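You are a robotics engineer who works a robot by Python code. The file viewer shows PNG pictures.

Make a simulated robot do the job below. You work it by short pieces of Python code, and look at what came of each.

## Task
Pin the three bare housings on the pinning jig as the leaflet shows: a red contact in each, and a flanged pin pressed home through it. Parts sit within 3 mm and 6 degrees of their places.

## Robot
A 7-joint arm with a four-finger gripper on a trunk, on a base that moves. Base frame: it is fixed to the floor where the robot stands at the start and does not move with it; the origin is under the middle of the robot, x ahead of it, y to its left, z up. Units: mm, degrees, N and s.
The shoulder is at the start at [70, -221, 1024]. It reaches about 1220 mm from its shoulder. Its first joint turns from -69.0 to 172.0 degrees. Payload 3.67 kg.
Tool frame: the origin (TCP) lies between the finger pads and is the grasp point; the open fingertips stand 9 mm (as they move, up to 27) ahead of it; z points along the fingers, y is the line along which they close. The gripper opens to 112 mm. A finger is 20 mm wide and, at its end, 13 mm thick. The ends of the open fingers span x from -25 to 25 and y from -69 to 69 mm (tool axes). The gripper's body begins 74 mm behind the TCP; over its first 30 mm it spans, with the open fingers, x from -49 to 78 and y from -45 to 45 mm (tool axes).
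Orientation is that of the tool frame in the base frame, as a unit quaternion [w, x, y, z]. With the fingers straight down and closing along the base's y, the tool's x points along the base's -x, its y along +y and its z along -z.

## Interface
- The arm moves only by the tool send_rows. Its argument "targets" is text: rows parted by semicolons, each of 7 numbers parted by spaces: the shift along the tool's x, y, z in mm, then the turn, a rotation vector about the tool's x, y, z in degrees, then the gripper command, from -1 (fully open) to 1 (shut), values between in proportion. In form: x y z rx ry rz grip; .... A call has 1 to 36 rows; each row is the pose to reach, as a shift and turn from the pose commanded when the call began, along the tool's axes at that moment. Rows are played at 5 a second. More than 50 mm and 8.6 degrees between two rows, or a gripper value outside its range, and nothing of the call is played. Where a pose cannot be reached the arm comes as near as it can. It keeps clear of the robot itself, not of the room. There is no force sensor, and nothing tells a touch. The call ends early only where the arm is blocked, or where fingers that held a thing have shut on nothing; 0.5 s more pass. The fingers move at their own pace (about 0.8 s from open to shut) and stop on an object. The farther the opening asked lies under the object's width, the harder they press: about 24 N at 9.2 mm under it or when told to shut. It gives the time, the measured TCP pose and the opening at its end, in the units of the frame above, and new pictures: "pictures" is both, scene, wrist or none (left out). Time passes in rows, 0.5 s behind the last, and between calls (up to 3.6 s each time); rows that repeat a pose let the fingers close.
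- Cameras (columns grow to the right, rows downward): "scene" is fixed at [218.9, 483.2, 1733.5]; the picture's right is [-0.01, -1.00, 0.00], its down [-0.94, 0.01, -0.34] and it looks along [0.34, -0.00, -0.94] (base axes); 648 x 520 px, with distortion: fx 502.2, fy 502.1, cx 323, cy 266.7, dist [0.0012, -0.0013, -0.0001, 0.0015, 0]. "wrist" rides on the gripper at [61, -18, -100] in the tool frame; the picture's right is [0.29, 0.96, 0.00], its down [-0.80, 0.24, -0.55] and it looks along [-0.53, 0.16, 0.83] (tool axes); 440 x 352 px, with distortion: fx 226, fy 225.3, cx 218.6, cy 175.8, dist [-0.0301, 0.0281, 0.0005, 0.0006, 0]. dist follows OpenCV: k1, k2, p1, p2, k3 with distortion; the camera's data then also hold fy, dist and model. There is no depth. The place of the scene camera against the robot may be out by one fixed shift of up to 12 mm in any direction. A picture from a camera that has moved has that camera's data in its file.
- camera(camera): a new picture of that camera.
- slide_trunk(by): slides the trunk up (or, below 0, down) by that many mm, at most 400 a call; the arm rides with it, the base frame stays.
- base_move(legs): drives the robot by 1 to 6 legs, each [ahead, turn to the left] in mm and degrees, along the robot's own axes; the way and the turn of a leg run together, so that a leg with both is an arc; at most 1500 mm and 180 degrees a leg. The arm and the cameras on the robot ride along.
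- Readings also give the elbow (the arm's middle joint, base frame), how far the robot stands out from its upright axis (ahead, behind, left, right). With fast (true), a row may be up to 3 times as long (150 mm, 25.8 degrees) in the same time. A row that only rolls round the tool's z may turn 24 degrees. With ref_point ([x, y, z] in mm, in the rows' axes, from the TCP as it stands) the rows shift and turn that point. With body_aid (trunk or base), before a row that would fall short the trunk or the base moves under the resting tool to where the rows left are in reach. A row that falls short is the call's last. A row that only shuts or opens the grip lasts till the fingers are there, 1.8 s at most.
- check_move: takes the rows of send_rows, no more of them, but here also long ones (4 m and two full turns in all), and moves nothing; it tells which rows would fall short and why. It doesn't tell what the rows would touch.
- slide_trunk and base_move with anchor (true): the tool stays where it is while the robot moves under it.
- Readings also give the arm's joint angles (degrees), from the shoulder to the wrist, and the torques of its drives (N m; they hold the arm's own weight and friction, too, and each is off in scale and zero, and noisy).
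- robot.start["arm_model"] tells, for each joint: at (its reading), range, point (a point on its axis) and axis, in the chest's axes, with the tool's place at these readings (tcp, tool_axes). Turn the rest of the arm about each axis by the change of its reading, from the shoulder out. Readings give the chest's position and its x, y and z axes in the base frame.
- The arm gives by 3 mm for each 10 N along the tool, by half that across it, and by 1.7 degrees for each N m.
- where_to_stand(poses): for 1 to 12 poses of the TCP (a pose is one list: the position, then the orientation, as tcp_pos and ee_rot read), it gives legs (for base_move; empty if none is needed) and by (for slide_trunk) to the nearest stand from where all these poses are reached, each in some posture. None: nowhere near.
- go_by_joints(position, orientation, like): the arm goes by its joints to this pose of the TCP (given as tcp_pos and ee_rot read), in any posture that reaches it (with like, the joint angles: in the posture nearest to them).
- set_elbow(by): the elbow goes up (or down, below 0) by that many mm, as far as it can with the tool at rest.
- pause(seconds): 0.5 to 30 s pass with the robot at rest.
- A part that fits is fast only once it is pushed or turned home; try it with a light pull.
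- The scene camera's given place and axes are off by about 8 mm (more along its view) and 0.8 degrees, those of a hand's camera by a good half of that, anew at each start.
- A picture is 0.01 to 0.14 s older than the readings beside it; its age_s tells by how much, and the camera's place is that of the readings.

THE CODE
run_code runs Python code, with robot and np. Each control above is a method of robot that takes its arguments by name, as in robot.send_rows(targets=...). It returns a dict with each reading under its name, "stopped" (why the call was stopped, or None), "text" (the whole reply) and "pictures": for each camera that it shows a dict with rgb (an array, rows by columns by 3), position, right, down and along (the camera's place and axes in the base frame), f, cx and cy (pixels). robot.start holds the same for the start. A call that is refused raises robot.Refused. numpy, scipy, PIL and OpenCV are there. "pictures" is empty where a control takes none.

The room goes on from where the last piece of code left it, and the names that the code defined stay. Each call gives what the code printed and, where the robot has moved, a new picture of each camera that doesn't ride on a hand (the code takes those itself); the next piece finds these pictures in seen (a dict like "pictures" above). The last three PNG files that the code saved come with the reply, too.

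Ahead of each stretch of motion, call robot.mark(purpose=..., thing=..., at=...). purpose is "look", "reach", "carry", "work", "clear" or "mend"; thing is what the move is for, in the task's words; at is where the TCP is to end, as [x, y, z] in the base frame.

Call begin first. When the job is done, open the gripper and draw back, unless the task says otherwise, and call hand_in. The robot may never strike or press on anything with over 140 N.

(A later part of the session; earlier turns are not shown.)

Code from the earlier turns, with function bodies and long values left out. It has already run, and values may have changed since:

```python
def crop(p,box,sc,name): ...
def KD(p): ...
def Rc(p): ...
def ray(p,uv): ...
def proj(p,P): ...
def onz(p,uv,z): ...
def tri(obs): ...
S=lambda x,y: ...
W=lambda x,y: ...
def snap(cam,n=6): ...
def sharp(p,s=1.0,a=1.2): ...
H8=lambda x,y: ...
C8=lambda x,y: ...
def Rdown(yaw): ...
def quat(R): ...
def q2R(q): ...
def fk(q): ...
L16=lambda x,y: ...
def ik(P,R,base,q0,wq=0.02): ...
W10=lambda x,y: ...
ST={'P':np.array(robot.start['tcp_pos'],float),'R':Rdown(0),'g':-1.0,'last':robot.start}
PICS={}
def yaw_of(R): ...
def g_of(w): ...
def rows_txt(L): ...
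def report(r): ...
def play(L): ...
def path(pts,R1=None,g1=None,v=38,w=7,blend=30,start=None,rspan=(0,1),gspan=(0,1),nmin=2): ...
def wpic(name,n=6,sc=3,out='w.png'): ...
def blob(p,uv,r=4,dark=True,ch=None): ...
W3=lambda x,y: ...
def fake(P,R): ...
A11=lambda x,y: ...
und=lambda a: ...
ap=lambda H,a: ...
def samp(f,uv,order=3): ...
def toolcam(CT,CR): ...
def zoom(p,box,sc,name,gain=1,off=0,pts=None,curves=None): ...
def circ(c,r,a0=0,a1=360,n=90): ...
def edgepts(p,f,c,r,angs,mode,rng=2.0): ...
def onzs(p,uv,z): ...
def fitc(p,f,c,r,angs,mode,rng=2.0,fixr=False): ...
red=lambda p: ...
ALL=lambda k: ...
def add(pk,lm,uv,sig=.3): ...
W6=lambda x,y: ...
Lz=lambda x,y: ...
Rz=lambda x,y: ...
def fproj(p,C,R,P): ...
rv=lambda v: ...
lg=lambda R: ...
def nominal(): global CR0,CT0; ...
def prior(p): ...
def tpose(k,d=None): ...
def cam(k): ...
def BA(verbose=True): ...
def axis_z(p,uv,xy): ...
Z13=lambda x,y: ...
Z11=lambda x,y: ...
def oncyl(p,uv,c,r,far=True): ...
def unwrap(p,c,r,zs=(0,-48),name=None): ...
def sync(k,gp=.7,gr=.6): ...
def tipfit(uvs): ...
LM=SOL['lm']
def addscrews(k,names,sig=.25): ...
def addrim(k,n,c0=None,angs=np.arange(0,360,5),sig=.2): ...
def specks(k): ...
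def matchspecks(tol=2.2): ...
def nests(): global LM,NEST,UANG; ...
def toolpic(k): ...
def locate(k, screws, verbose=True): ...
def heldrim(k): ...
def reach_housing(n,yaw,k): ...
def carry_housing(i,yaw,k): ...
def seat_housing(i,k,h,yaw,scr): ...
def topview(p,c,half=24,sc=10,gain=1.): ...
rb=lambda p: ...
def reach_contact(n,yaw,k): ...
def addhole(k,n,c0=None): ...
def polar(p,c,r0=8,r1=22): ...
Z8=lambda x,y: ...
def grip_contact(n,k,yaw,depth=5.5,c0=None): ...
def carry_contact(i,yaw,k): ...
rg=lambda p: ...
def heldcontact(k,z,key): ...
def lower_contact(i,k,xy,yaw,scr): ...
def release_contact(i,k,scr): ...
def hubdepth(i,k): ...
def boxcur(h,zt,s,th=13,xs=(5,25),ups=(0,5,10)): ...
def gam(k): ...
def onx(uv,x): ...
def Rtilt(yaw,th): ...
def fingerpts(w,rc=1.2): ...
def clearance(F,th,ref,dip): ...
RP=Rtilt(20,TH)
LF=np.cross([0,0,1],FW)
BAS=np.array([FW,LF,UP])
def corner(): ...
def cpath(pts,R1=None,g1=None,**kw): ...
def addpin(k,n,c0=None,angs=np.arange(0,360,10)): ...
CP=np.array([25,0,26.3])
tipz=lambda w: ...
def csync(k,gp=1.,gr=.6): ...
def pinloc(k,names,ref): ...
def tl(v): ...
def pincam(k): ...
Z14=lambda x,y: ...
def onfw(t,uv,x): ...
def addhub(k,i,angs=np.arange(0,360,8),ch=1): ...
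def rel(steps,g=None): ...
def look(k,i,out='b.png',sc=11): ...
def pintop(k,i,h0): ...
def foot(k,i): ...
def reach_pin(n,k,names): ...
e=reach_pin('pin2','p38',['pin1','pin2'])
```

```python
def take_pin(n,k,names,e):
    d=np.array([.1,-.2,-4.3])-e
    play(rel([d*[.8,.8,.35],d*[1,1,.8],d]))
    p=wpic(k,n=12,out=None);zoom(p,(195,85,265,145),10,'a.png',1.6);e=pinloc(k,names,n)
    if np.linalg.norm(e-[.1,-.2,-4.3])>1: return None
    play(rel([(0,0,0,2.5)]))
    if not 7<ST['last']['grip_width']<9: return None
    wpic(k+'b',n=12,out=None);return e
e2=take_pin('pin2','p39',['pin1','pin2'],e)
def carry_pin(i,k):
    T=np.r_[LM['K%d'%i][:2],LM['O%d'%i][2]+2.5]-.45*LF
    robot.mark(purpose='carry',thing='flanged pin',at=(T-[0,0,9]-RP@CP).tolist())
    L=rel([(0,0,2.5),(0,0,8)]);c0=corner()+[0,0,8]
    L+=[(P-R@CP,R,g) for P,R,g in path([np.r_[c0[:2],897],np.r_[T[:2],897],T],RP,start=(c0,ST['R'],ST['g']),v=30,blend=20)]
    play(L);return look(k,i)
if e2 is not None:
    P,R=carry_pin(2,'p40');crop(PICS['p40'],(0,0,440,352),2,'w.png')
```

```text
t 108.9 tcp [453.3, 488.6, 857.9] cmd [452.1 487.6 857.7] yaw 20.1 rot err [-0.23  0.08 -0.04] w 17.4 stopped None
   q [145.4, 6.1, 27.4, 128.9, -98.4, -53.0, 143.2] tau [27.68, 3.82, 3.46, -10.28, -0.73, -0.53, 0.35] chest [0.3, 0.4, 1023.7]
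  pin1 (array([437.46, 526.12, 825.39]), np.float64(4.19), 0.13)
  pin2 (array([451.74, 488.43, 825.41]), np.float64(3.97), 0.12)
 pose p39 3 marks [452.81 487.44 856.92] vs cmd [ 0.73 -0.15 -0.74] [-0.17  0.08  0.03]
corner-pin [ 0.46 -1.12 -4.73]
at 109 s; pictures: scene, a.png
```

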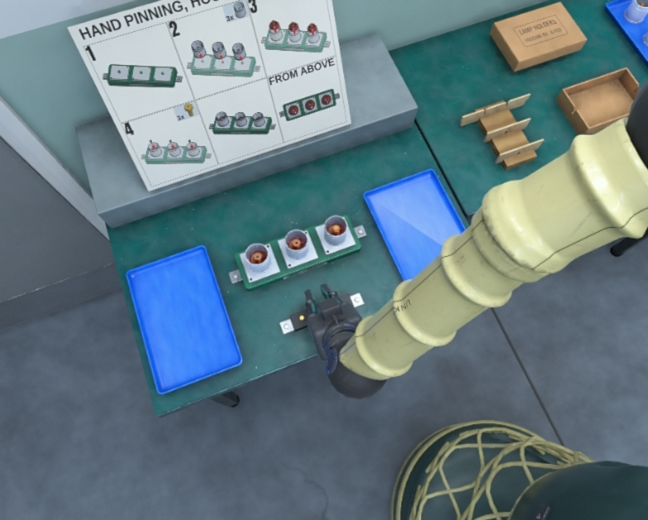

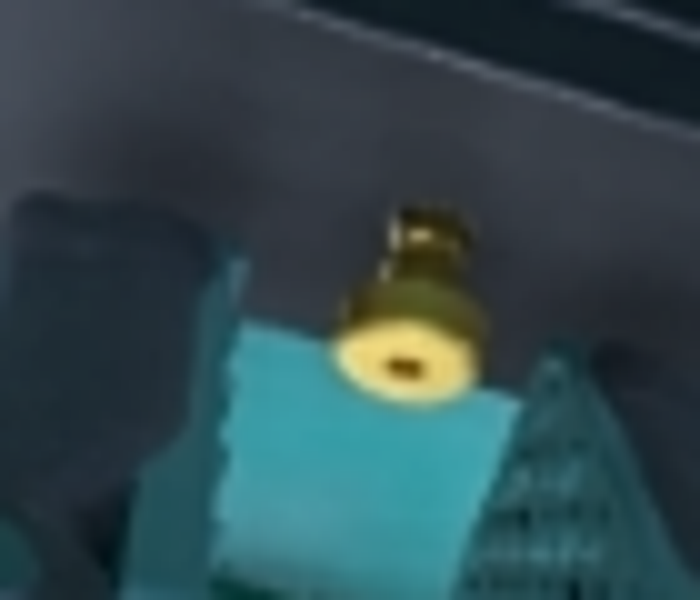

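```python
play(rel([(-.3,.8,.4,13),(-.3,.8,.4,2.5)]))
wpic('p39b',n=12,out=None);e2=pinloc('p39b',['pin1','pin2'],'pin2')
if 7<ST['last']['grip_width']<9:
    P,R=carry_pin(2,'p40');crop(PICS['p40'],(0,0,440,352),2,'w.png')
    t=pincam('p40');top=-e2;zoom(t,(205,88,265,135),16,'a.png',1.6,curves=[proj(t,circ(top-[0,0,d],r)) for d,r in[(0,4.1),(3,4.1),(12.5,2.1),(14,1.2)]])
```

```text
t 110.0 tcp [452.9, 488.7, 858.4] cmd [451.5 488.2 858.1] yaw 20.1 rot err [-0.23  0.08 -0.04] w 8.4 stopped None
   q [145.4, 6.1, 27.4, 128.9, -98.3, -53.0, 143.1] tau [27.07, 5.06, 3.21, -10.63, -0.75, -0.51, 0.34] chest [0.3, 0.4, 1023.7]
  pin1 (array([437.08, 526.06, 825.39]), np.float64(4.17), 0.17)
  pin2 (array([452.73, 488.43, 825.41]), np.float64(3.96), 0.39)
 pose p39b 6 marks [452.46 488.05 856.82] vs cmd [ 0.93 -0.2  -1.24] [ 0.01 -0.   -0.01]
corner-pin [ 0.42 -0.34 -4.84]
t 112.8 tcp [573.9, 534.8, 910.3] cmd [573.2 534.5 910.1] yaw 20.1 rot err [-0.23  0.08 -0.04] w 8.4 stopped None
   q [146.3, 14.0, 21.5, 117.9, -95.4, -50.2, 124.1] tau [29.93, -1.63, 4.44, -13.95, -0.94, -0.27, 0.39] chest [0.4, 0.1, 1024.0]
p40 tip-hole [-0.02 -1.38  3.53] corner-rim [-0.23 -1.51  2.38] corner-cmd [-0.01 -1.35 -0.12] rot [-0.19  0.08 -0.25] rim moved [ 0.3  -0.27  0.  ] (np.float64(21.04), 0.12)
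at 113 s; pictures: scene, b.png, w.png, a.png
```

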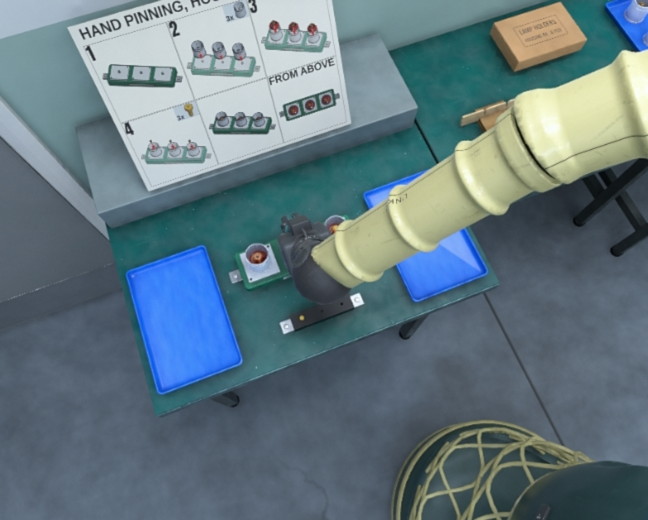

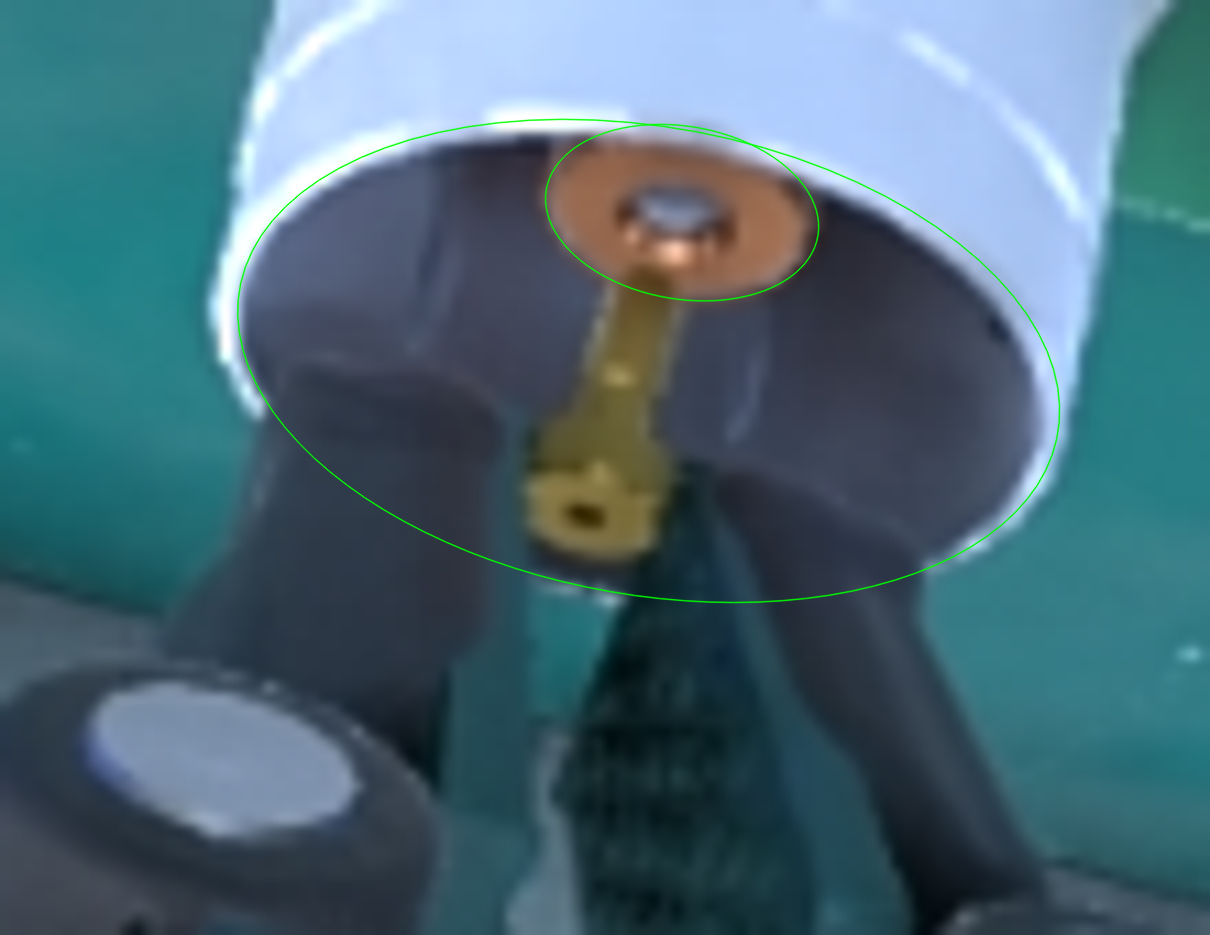

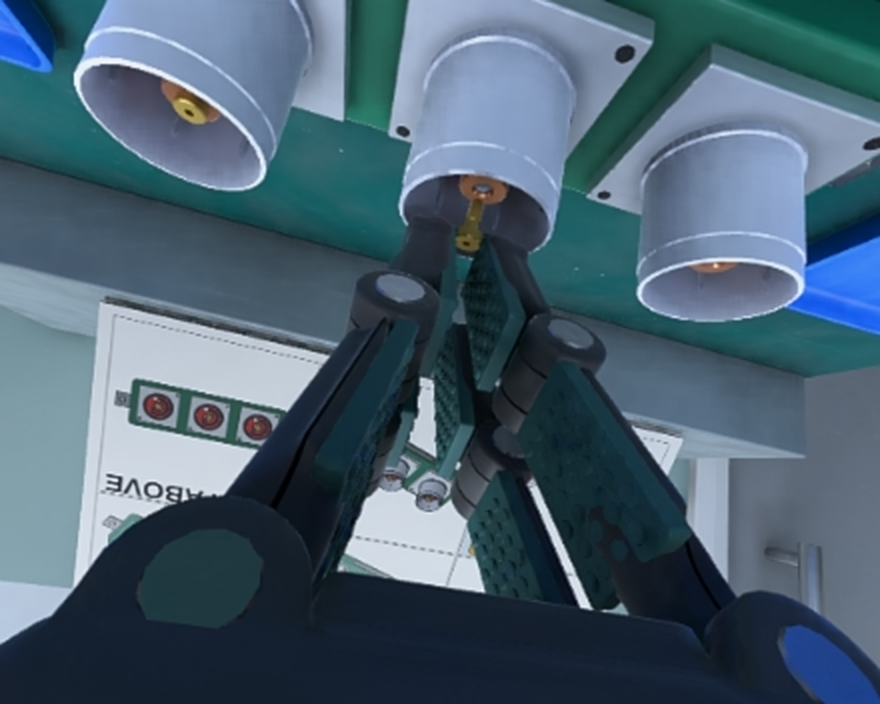

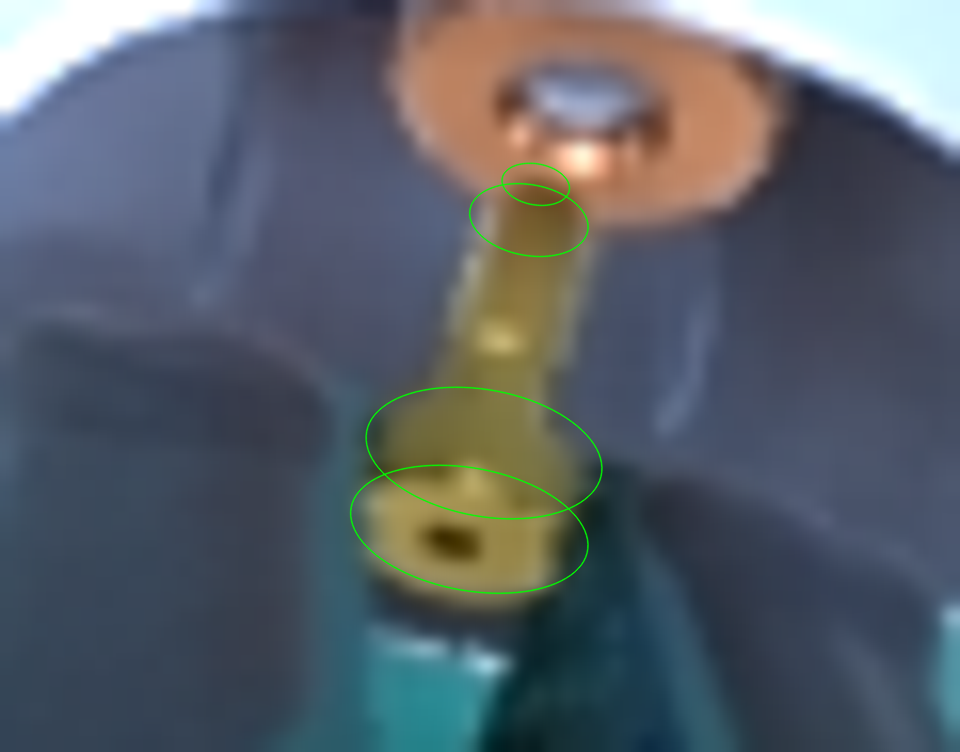

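```python
TIP=tl([-.1,.55,-9.0])
def holeerr(k,i,P,R):
    c=cam(k);q=fitc(c,red(c),LM['K%d'%i],7.15,list(range(-110,0,6))+list(range(60,140,6)),'down',1.5);e=BAS@(P+R@TIP-(q[0]+LM['K%d'%i])/2);e[1]=(BAS@(P+R@TIP-q[0]))[1];print(' hub seen',BAS@(q[0]-LM['K%d'%i]),q[1:3],'err',e);return e
e=holeerr('p40',2,P,R);d=np.array([0,0,.9])-e
play(rel([d*[.7,.7,.4],d]));P,R=look('p41',2,'a.png',8);e=holeerr('p41',2,P,R)
def feed(e):
    robot.mark(purpose='work',thing='flanged pin',at=(ST['P']-[0,0,6.5]).tolist())
    x,y,z=-e;play(rel([(x,y,z),(x,y,z-2),(x+.2,y,z-4.3),(x+.5,y,z-6.6),(x+.8,y,z-8.8)]))
if np.hypot(*e[:2])<1.1:
    free=BAS@(P+R@CP-corner());feed(e);P,R=look('p42',2);h=pintop('p42',2,8.5)
```

```text
hub seen [ 0.35 -0.12  0.  ] (np.float64(6.82), 0.12) err [-0.29 -1.16  4.23]
t 113.4 tcp [574.0, 536.8, 906.1] cmd [573.  535.7 906.8] yaw 20.1 rot err [-0.23  0.08 -0.04] w 8.4 stopped None
   q [146.0, 13.8, 21.5, 117.8, -95.7, -50.1, 124.6] tau [30.24, -1.87, 4.77, -13.88, -1.0, -0.33, 0.37] chest [0.5, 0.5, 1024.0]
p41 tip-hole [0.2  0.22 0.63] corner-rim [ 0.08  0.01 -1.21] corner-cmd [ 0.01 -0.99 -0.39] rot [-0.34  0.09 -0.08] rim moved [ 0.88 -0.05  0.  ] (np.float64(21.08), 0.06)
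 hub seen [0.47 0.09 0.  ] (np.float64(7.05), 0.09) err [-0.04  0.13  0.63]
t 114.7 tcp [573.6, 534.5, 900.2] cmd [573.9 535.9 897.4] yaw 20.2 rot err [-0.29 -0.19 -0.07] w 7.9 stopped None
   q [145.3, 13.5, 21.3, 117.8, -96.2, -49.9, 125.3] tau [25.93, -1.8, 4.18, -11.56, -0.25, 0.51, 0.38] chest [0.1, -1.7, 1024.2]
p42 tip-hole [-0.58  0.19 -5.66] corner-rim [-0.7  -0.03 -7.5 ] corner-cmd [-1.61 -0.91  2.75] rot [-0.27  0.   -0.24] rim moved [ 0.22 -0.16  0.  ] (np.float64(20.99), 0.07)
pin top above hub [0.08 0.04 8.3 ] (np.float64(3.79), 0.36)
at 115 s; pictures: scene, a.png, b.png
```

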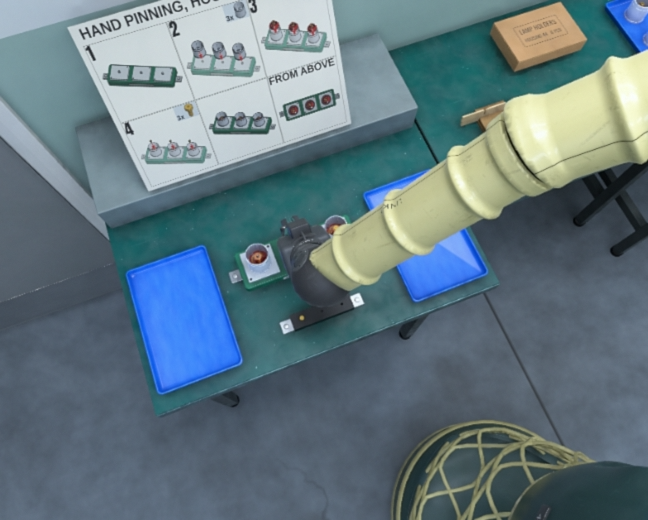

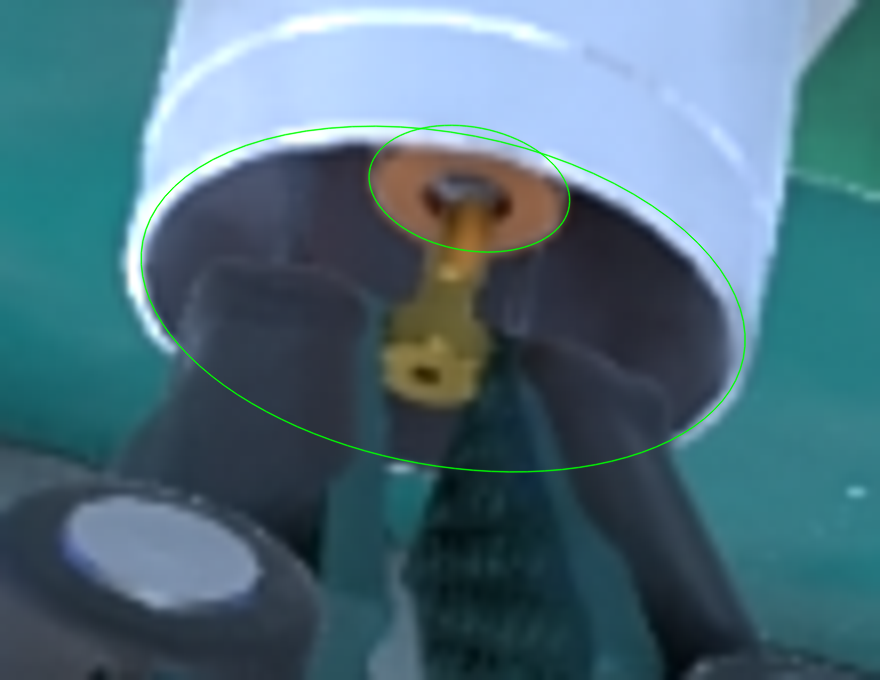

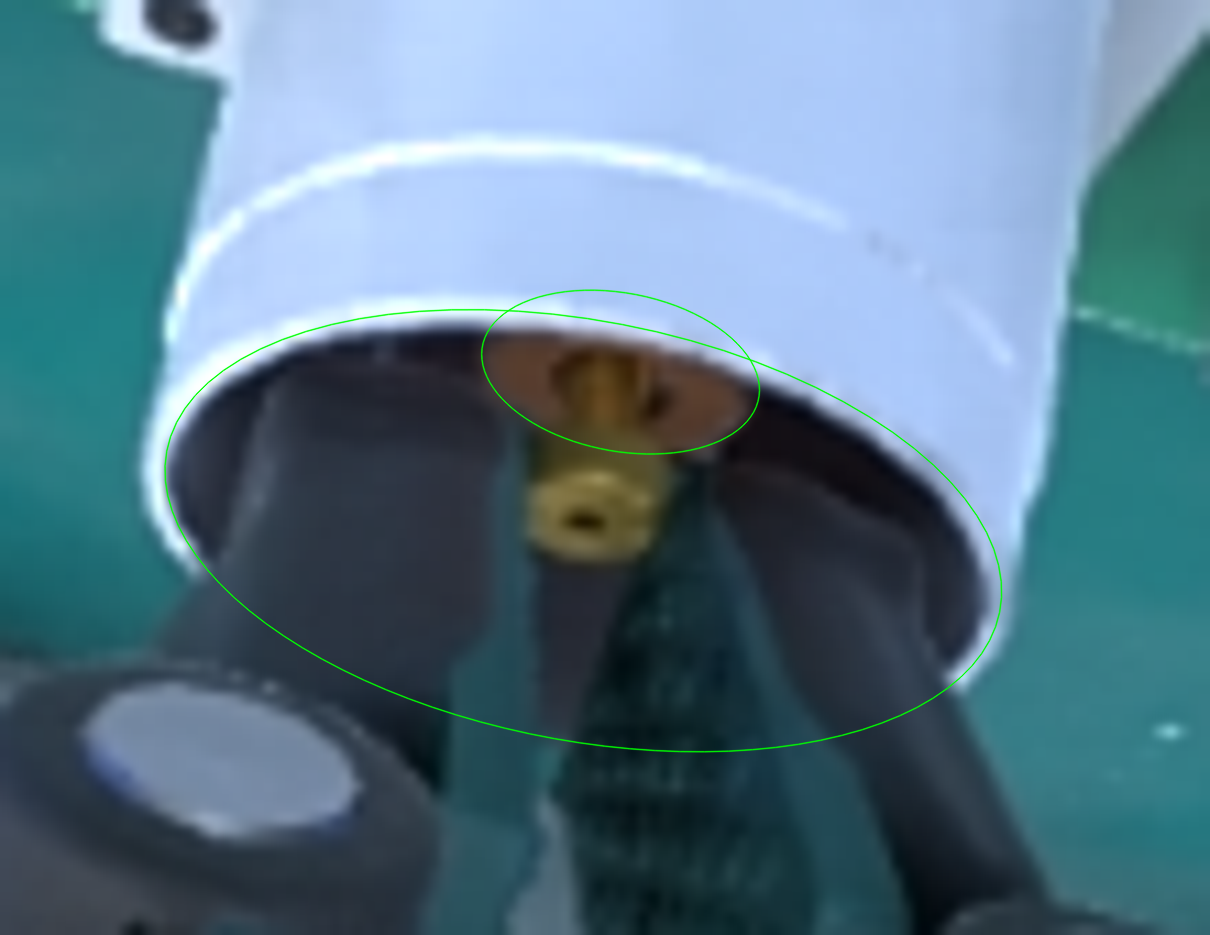

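```python
def crim(i,P,R): return BAS@(P+R@CP-LM['O%d'%i])
def press(i,k,P,R,free):
    lag=(BAS@(P+R@CP-corner())-free)[2];up=lag+(-.6-crim(i,P,R)[2])
    robot.mark(purpose='work',thing='flanged pin',at=(LM['O%d'%i]-[0,0,9]-RP@CP).tolist())
    play(rel([(-.5,0,lag-.3),(-.5,0,lag-.3,11)]))
    play(rel([(0,0,(up-lag+.3)*.6),(0,0,up-lag+.3),(0,0,up-lag+.3),(0,0,up-lag+.3,0)]))
    P,R=look(k,i,'a.png',8);h=pintop(k,i,8.3);c=crim(i,P,R);free=BAS@(P+R@CP-corner())
    if ST['last']['grip_width']>1.5 or not 6<h<9.6: return None
    x,y=.7-c[0],-.2-c[1];z=-c[2]
    play(rel([(x,y,z-3.4),(x+.7,y,z-7),(x+1.2,y,z-10.5),(x+1.6,y,z-13.7),(x+1.9,y,z-16.3),(x+2.2,y,z-18.2)]))
    P,R=look(k+'b',i);return P,R,free
out=press(2,'p43',P,R,free)
```

```text
t 115.3 tcp [573.8, 535.1, 898.2] cmd [573.4 535.7 900.2] yaw 20.0 rot err [ 0.12 -0.01  0.09] w 11.1 stopped None
   q [145.5, 13.6, 21.2, 118.0, -96.7, -49.7, 126.0] tau [30.45, -0.95, 4.64, -14.07, -1.04, -0.36, 0.42] chest [-0.0, -0.3, 1023.9]
t 116.6 tcp [573.0, 535.4, 908.2] cmd [573.4 535.7 907.4] yaw 19.9 rot err [ 0.18 -0.11 -0.02] w 0.1 stopped None
   q [146.0, 14.1, 21.6, 117.9, -96.0, -50.2, 124.9] tau [30.13, -1.13, 4.56, -14.57, -0.85, -0.33, 0.33] chest [-0.0, -0.5, 1024.1]
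p43 tip-hole [0.08 0.57 2.16] corner-rim [-0.05  0.32  0.31] corner-cmd [-0.46 -0.56  0.52] rot [-0.04 -0.01 -0.07] rim moved [1.11 0.12 0.  ] (np.float64(21.22), 0.06)
pin top above hub [ 0.12 -0.17  8.5 ] (np.float64(4.23), 0.25)
t 118.0 tcp [574.6, 536.0, 898.4] cmd [576.3 536.2 888.9] yaw 20.0 rot err [ 0.14 -0.12  0.08] w 0.1 stopped None
   q [145.1, 13.7, 21.2, 117.8, -97.1, -49.7, 126.0] tau [15.69, -0.89, 1.32, -5.36, 0.78, 1.63, 0.41] chest [-0.3, -1.6, 1023.8]
p43b tip-hole [ 0.87  0.17 -7.27] corner-rim [ 0.71 -0.1  -9.12] corner-cmd [-2.65 -0.46  9.61] rot [ 0.07 -0.21 -0.39] rim moved [-0.23 -0.12  0.  ] (np.float64(20.89), 0.07)
at 118 s; pictures: scene, a.png, b.png
```

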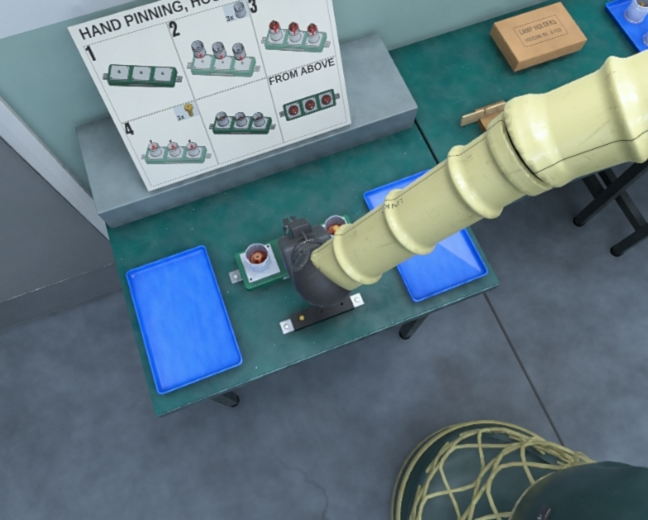

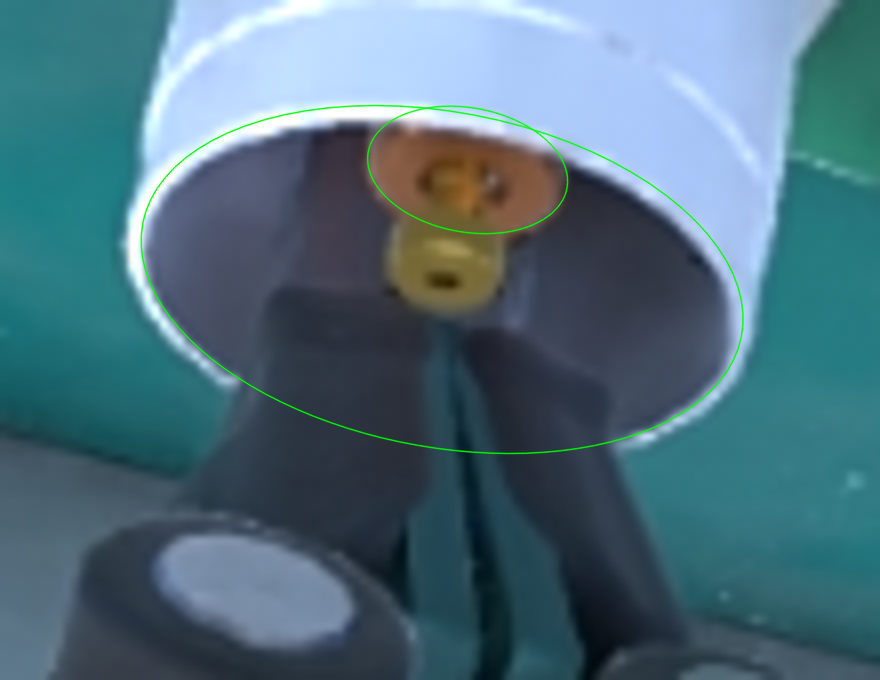

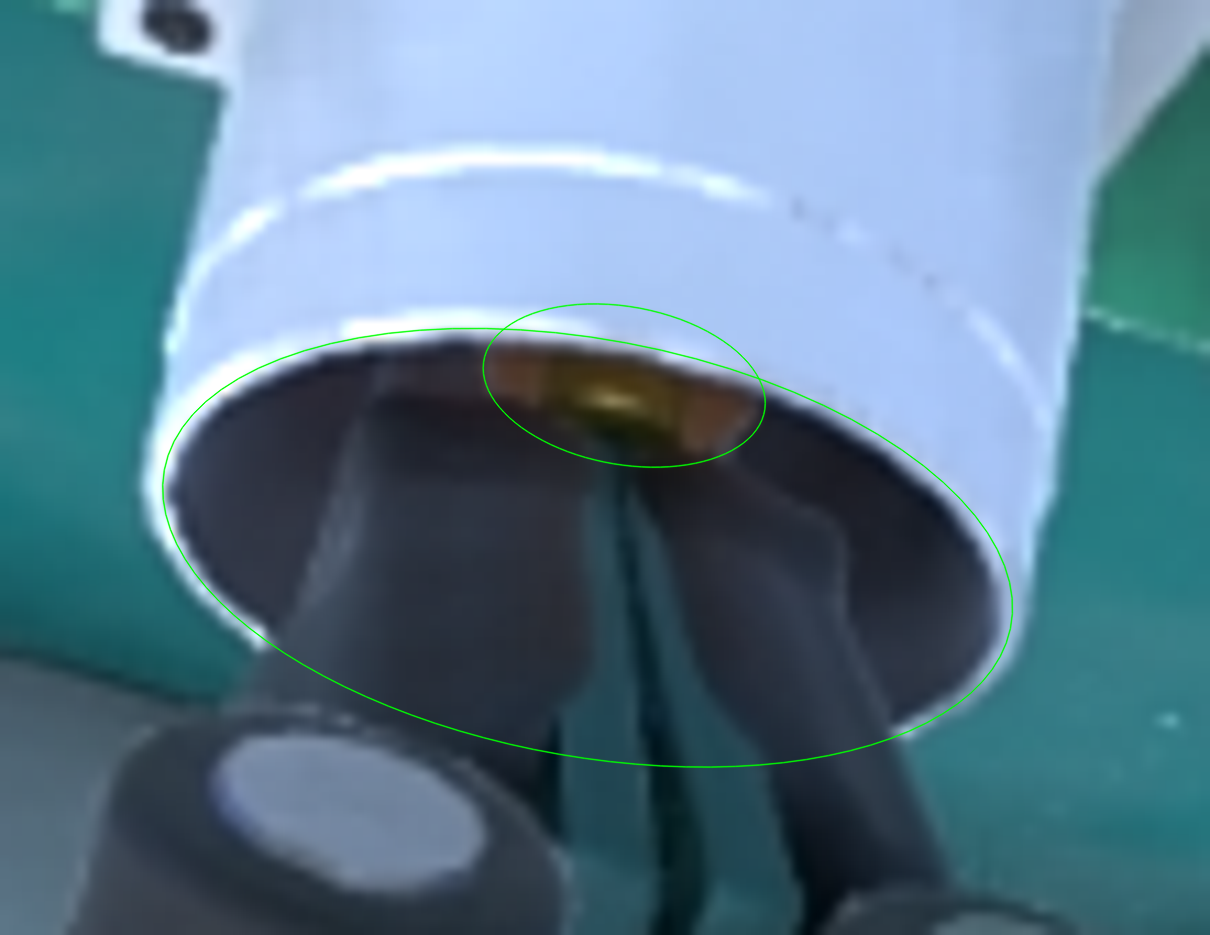

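```python
def pull(i,k,free):
    c=BAS@(corner()-LM['O%d'%i])+free;x,y,z=np.array([.6,-.2,0])-c
    robot.mark(purpose='work',thing='flanged pin',at=(LM['O%d'%i]-[0,0,9]-RP@CP).tolist())
    play(rel([(x/2,y/2,(z-7.6)/2),(x,y,z-7.6),(x,y,z-7.6),(x,y,z-7.6,10.3),(x,y,z-9.3,10.3),(x,y,z-11.2,10.3)]))
    P,R=look(k,i,'a.png',8);h=pintop(k,i,3);c=crim(i,P,R);foot(k,i)
    if c[2]>-10.1 or abs(c[0]-.4)>1 or abs(h-3)>.7 or ST['last']['grip_width']<8.8: return False
    play(rel([(0,0,0,5)]))
    if ST['last']['grip_width']<7: return False
    play(rel([(0,0,1.3),(0,0,2.5)]));look(k+'b',i);pintop(k+'b',i,4.8);foot(k+'b',i);return True
print(pull(2,'p44',out[2]))
```

```text
t 119.8 tcp [575.1, 536.4, 897.5] cmd [574.2 535.4 895.9] yaw 19.9 rot err [0.22 0.01 0.13] w 9.7 stopped None
   q [145.1, 13.9, 21.4, 117.9, -97.2, -49.9, 126.1] tau [28.4, -2.58, 4.37, -13.44, -0.74, -0.15, 0.4] chest [0.7, -0.6, 1022.8]
p44 tip-hole [ 1.4   0.38 -8.25] corner-rim [  1.25   0.09 -10.1 ] corner-cmd [ 0.2  -0.27  1.62] rot [ 0.16 -0.09 -0.3 ] rim moved [0.49 0.   0.  ] (np.float64(21.24), 0.23)
pin top above hub [ 0.2  -0.63  3.32] (np.float64(3.8), 0.12)
 step,foot [array([-0.24, -0.4 ,  0.34]), array([-0.39, -0.46,  0.54])]
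False
at 120 s; pictures: scene, a.png
```

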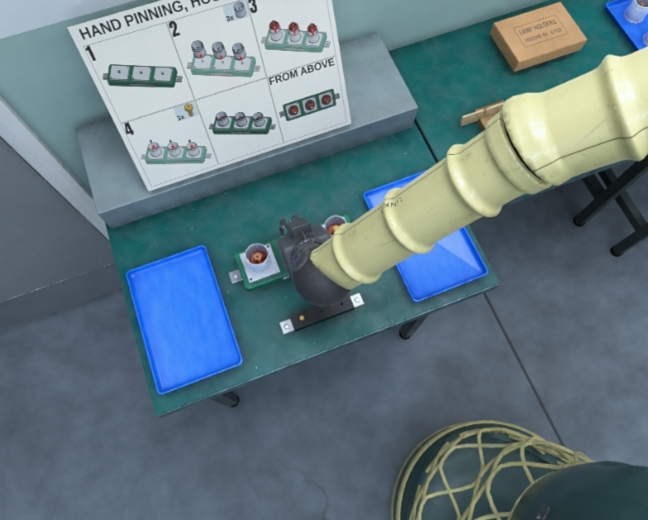

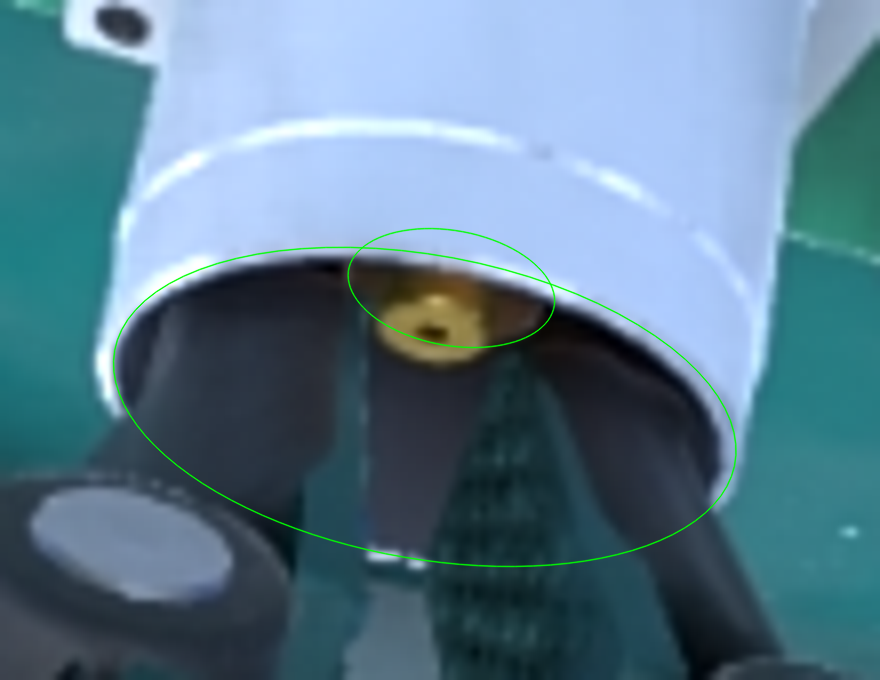

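```python
play(rel([(-.6,-.4,0),(-.6,-.4,0,5)]))
if ST['last']['grip_width']>7: play(rel([(0,0,1.3),(0,0,2.5)]))
look('p44b',2);pintop('p44b',2,4.8);foot('p44b',2)
```

```text
t 120.5 tcp [573.5, 534.3, 896.7] cmd [573.8 534.9 895.9] yaw 19.9 rot err [0.22 0.01 0.13] w 7.7 stopped None
   q [145.2, 13.9, 21.4, 118.1, -97.3, -49.9, 126.3] tau [28.55, -2.52, 4.93, -11.68, -0.28, 0.04, 0.32] chest [0.7, -0.3, 1022.8]
t 121.2 tcp [574.8, 536.2, 897.8] cmd [573.8 534.9 898.4] yaw 20.1 rot err [0.16 0.11 0.24] w 7.7 stopped None
   q [145.2, 13.9, 21.3, 118.1, -97.1, -49.9, 126.0] tau [30.38, -1.27, 4.85, -14.34, -0.79, -0.35, 0.32] chest [0.8, -0.2, 1022.7]
p44b tip-hole [ 0.19 -0.69 -7.33] corner-rim [ 0.06 -0.96 -9.18] corner-cmd [-0.4  -0.92  0.04] rot [ 0.06  0.03 -0.43] rim moved [ 0.97 -0.47  0.  ] (np.float64(21.34), 0.3)
pin top above hub [ 0.26 -0.93  3.73] (np.float64(3.8), 0.18)
 step,foot [array([-1.04, -1.02,  1.23]), array([-1.23, -1.11,  1.27])]
at 121 s; pictures: scene, b.png
```

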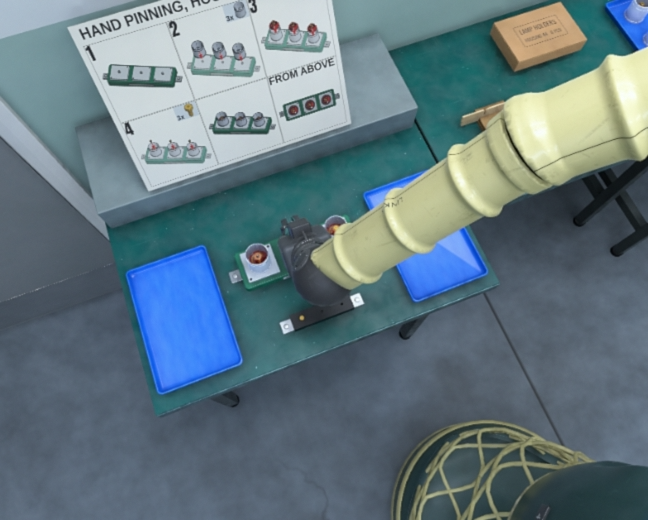

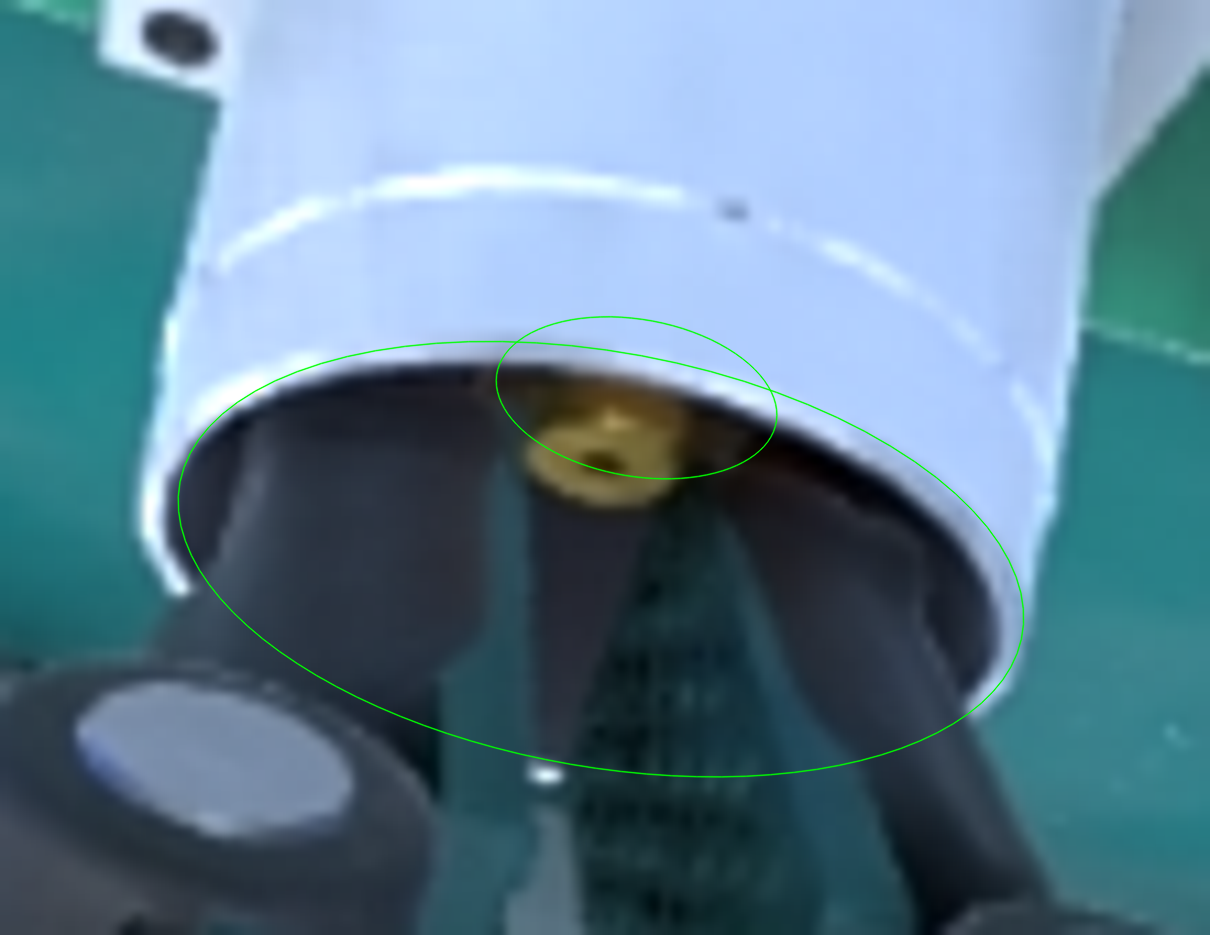

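```python
robot.mark(purpose='clear',thing='flanged pin',at=(ST['P']+[0,0,14]).tolist())
play(rel([(.2,.3,-1.4),(.2,.3,-1.4,10.5),(.2,.3,-1.4,10.5),(.2,.3,3,10.5),(.2,.3,14,10.5)]))
look('p45',2,'a.png',8);pintop('p45',2,3);foot('p45',2);csync('p45',.7)
e=reach_pin('pin1','p46',['pin1'])
```

```text
t 122.7 tcp [574.7, 534.8, 912.5] cmd [573.8 535.2 912.4] yaw 19.9 rot err [0.2  0.11 0.14] w 10.4 stopped None
   q [146.5, 14.0, 21.6, 117.9, -95.4, -50.0, 124.2] tau [29.98, -1.92, 4.8, -14.93, -1.01, -0.39, 0.38] chest [0.9, -0.2, 1022.7]
p45 tip-hole [-0.2   0.44  6.68] corner-rim [-0.32  0.15  4.84] corner-cmd [-0.98 -0.11  0.06] rot [ 0.16  0.05 -0.18] rim moved [ 0.01 -0.92  0.  ] (np.float64(21.09), 0.06)
pin top above hub [ 0.29 -1.11  2.61] (np.float64(3.99), 0.19)
 step,foot [array([-0.97, -1.02,  0.56]), array([-1.55, -1.15,  1.26])]
csync [-0.98 -0.11  0.06] [ 0.14  0.11 -0.18]
t 124.6 tcp [438.3, 526.5, 865.9] cmd [437.8 525.6 867.6] yaw 20.4 rot err [-0.18 -0.43  0.08] w 17.2 stopped None
   q [144.4, 3.8, 29.4, 124.2, -94.1, -53.6, 139.7] tau [28.8, 7.08, 3.24, -11.35, -0.76, -0.49, 0.32] chest [0.7, -0.2, 1022.3]
  pin1 (array([436.06, 525.37, 825.39]), np.float64(3.98), 0.18)
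 pose p46 6 marks [438.27 525.82 865.93] vs cmd [ 0.5   0.21 -1.71] [-0.12 -0.43  0.08]
corner-pin [ 0.77 -0.14  4.28]
at 125 s; pictures: scene, a.png, w.png
```

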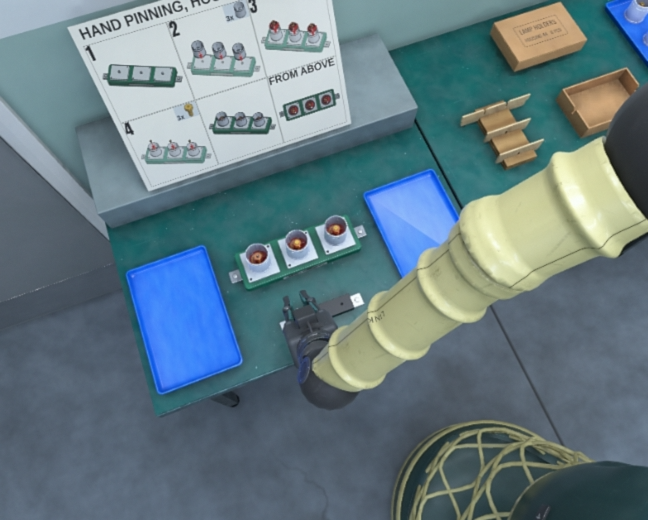

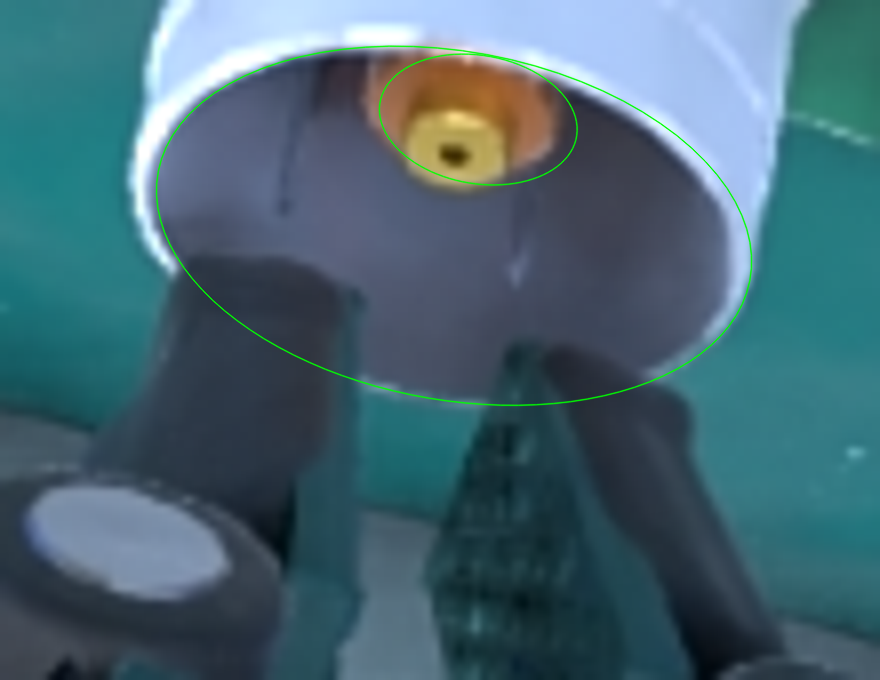

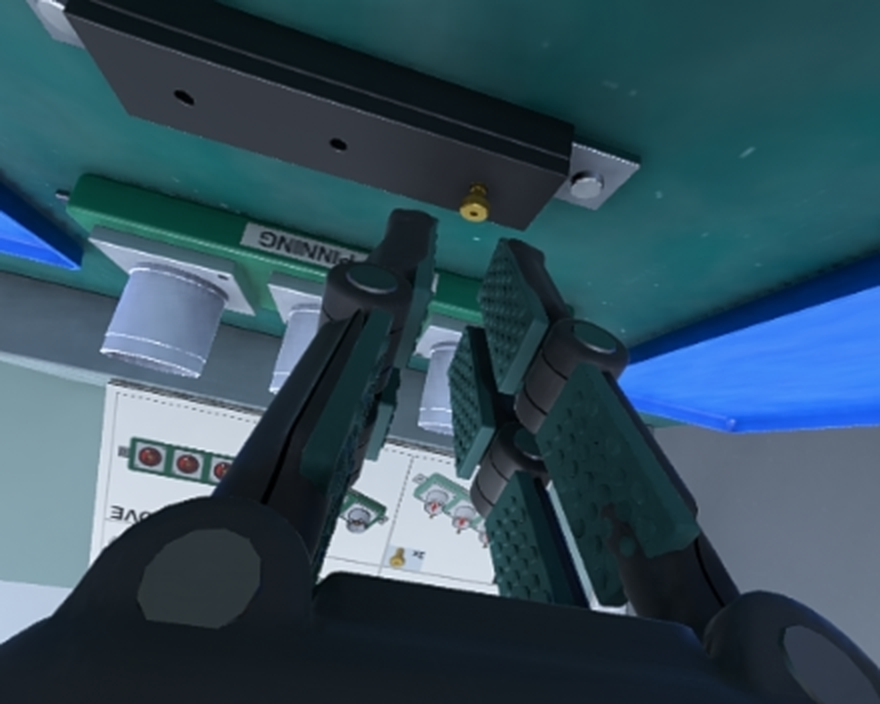

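```python
bh=axis_z(cam('p38'),blob(PICS['p38'],W(338,141),6),LM['pin3']);print(bh,LM['pin3'])
LM['bh3']=bh;LM['bh2']=np.r_[LM['pin2'][:2],bh[2]]
def pinloc(k,names,ref):
    for n in names: addpin(k,n)
    for n in('bh2','bh3'): add(k,n,blob(PICS[k],proj(cam(k),LM[n])[0],7),.35)
    P,R=locate(k,[]);e=BAS@(P+R@CP-LM[ref]);print('corner-pin',e);return e
e=pinloc('p46',['pin1'],'pin1')
e2=take_pin('pin1','p47',['pin1'],e)
if e2 is not None:
    P,R=carry_pin(1,'p48');crop(PICS['p48'],(0,0,440,352),2,'w.png')
    t=pincam('p48');top=-e2;zoom(t,(205,88,265,135),16,'a.png',1.6,curves=[proj(t,circ(top-[0,0,d],r)) for d,r in[(0,4.1),(3,4.1),(12.5,2.1),(14,1.2)]])
```

```text
[464.53 450.18 816.99] [464.54 450.07 825.45]
  pin1 (array([436.29, 525.09, 825.39]), np.float64(3.98), 0.18)
 pose p46 8 marks [438.46 525.98 865.79] vs cmd [ 0.69  0.37 -1.85] [-0.11 -0.44  0.12]
corner-pin [ 1.01 -0.05  4.14]
t 125.6 tcp [438.3, 525.4, 857.1] cmd [437.  525.2 859.2] yaw 20.4 rot err [-0.18 -0.43  0.08] w 17.2 stopped None
   q [143.7, 3.4, 29.2, 124.3, -94.9, -53.4, 140.8] tau [29.1, 7.11, 3.57, -10.89, -0.81, -0.47, 0.34] chest [0.6, -0.1, 1022.3]
  pin1 (array([436.52, 525.42, 825.39]), np.float64(3.87), 0.18)
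 pose p47 6 marks [437.6  525.29 857.22] vs cmd [ 0.64  0.13 -1.98] [-0.14 -0.35  0.15]
corner-pin [-0.09 -0.41 -4.43]
t 126.5 tcp [438.5, 525.1, 857.2] cmd [437.  525.2 859.2] yaw 20.3 rot err [-0.07 -0.41  0.12] w 7.8 stopped None
   q [143.8, 3.4, 29.2, 124.3, -94.8, -53.4, 140.8] tau [28.15, 5.93, 3.37, -11.62, -0.74, -0.52, 0.41] chest [0.7, -0.2, 1022.3]
t 129.5 tcp [547.8, 607.1, 908.3] cmd [546.7 606.1 910.1] yaw 20.4 rot err [-0.31 -0.3   0.02] w 7.8 stopped None
   q [141.5, 9.2, 25.7, 109.3, -90.1, -52.2, 121.1] tau [33.75, 2.08, 4.82, -14.74, -1.02, -0.35, 0.35] chest [0.7, -0.2, 1022.3]
p48 tip-hole [-1.07 -0.73  5.16] corner-rim [-1.08 -1.81  3.27] corner-cmd [-0.94 -0.81  0.77] rot [-0.17  0.24 -0.16] rim moved [ 2.6  -0.77  0.  ] (np.float64(21.76), 0.09)
at 130 s; pictures: scene, b.png, w.png, a.png
```

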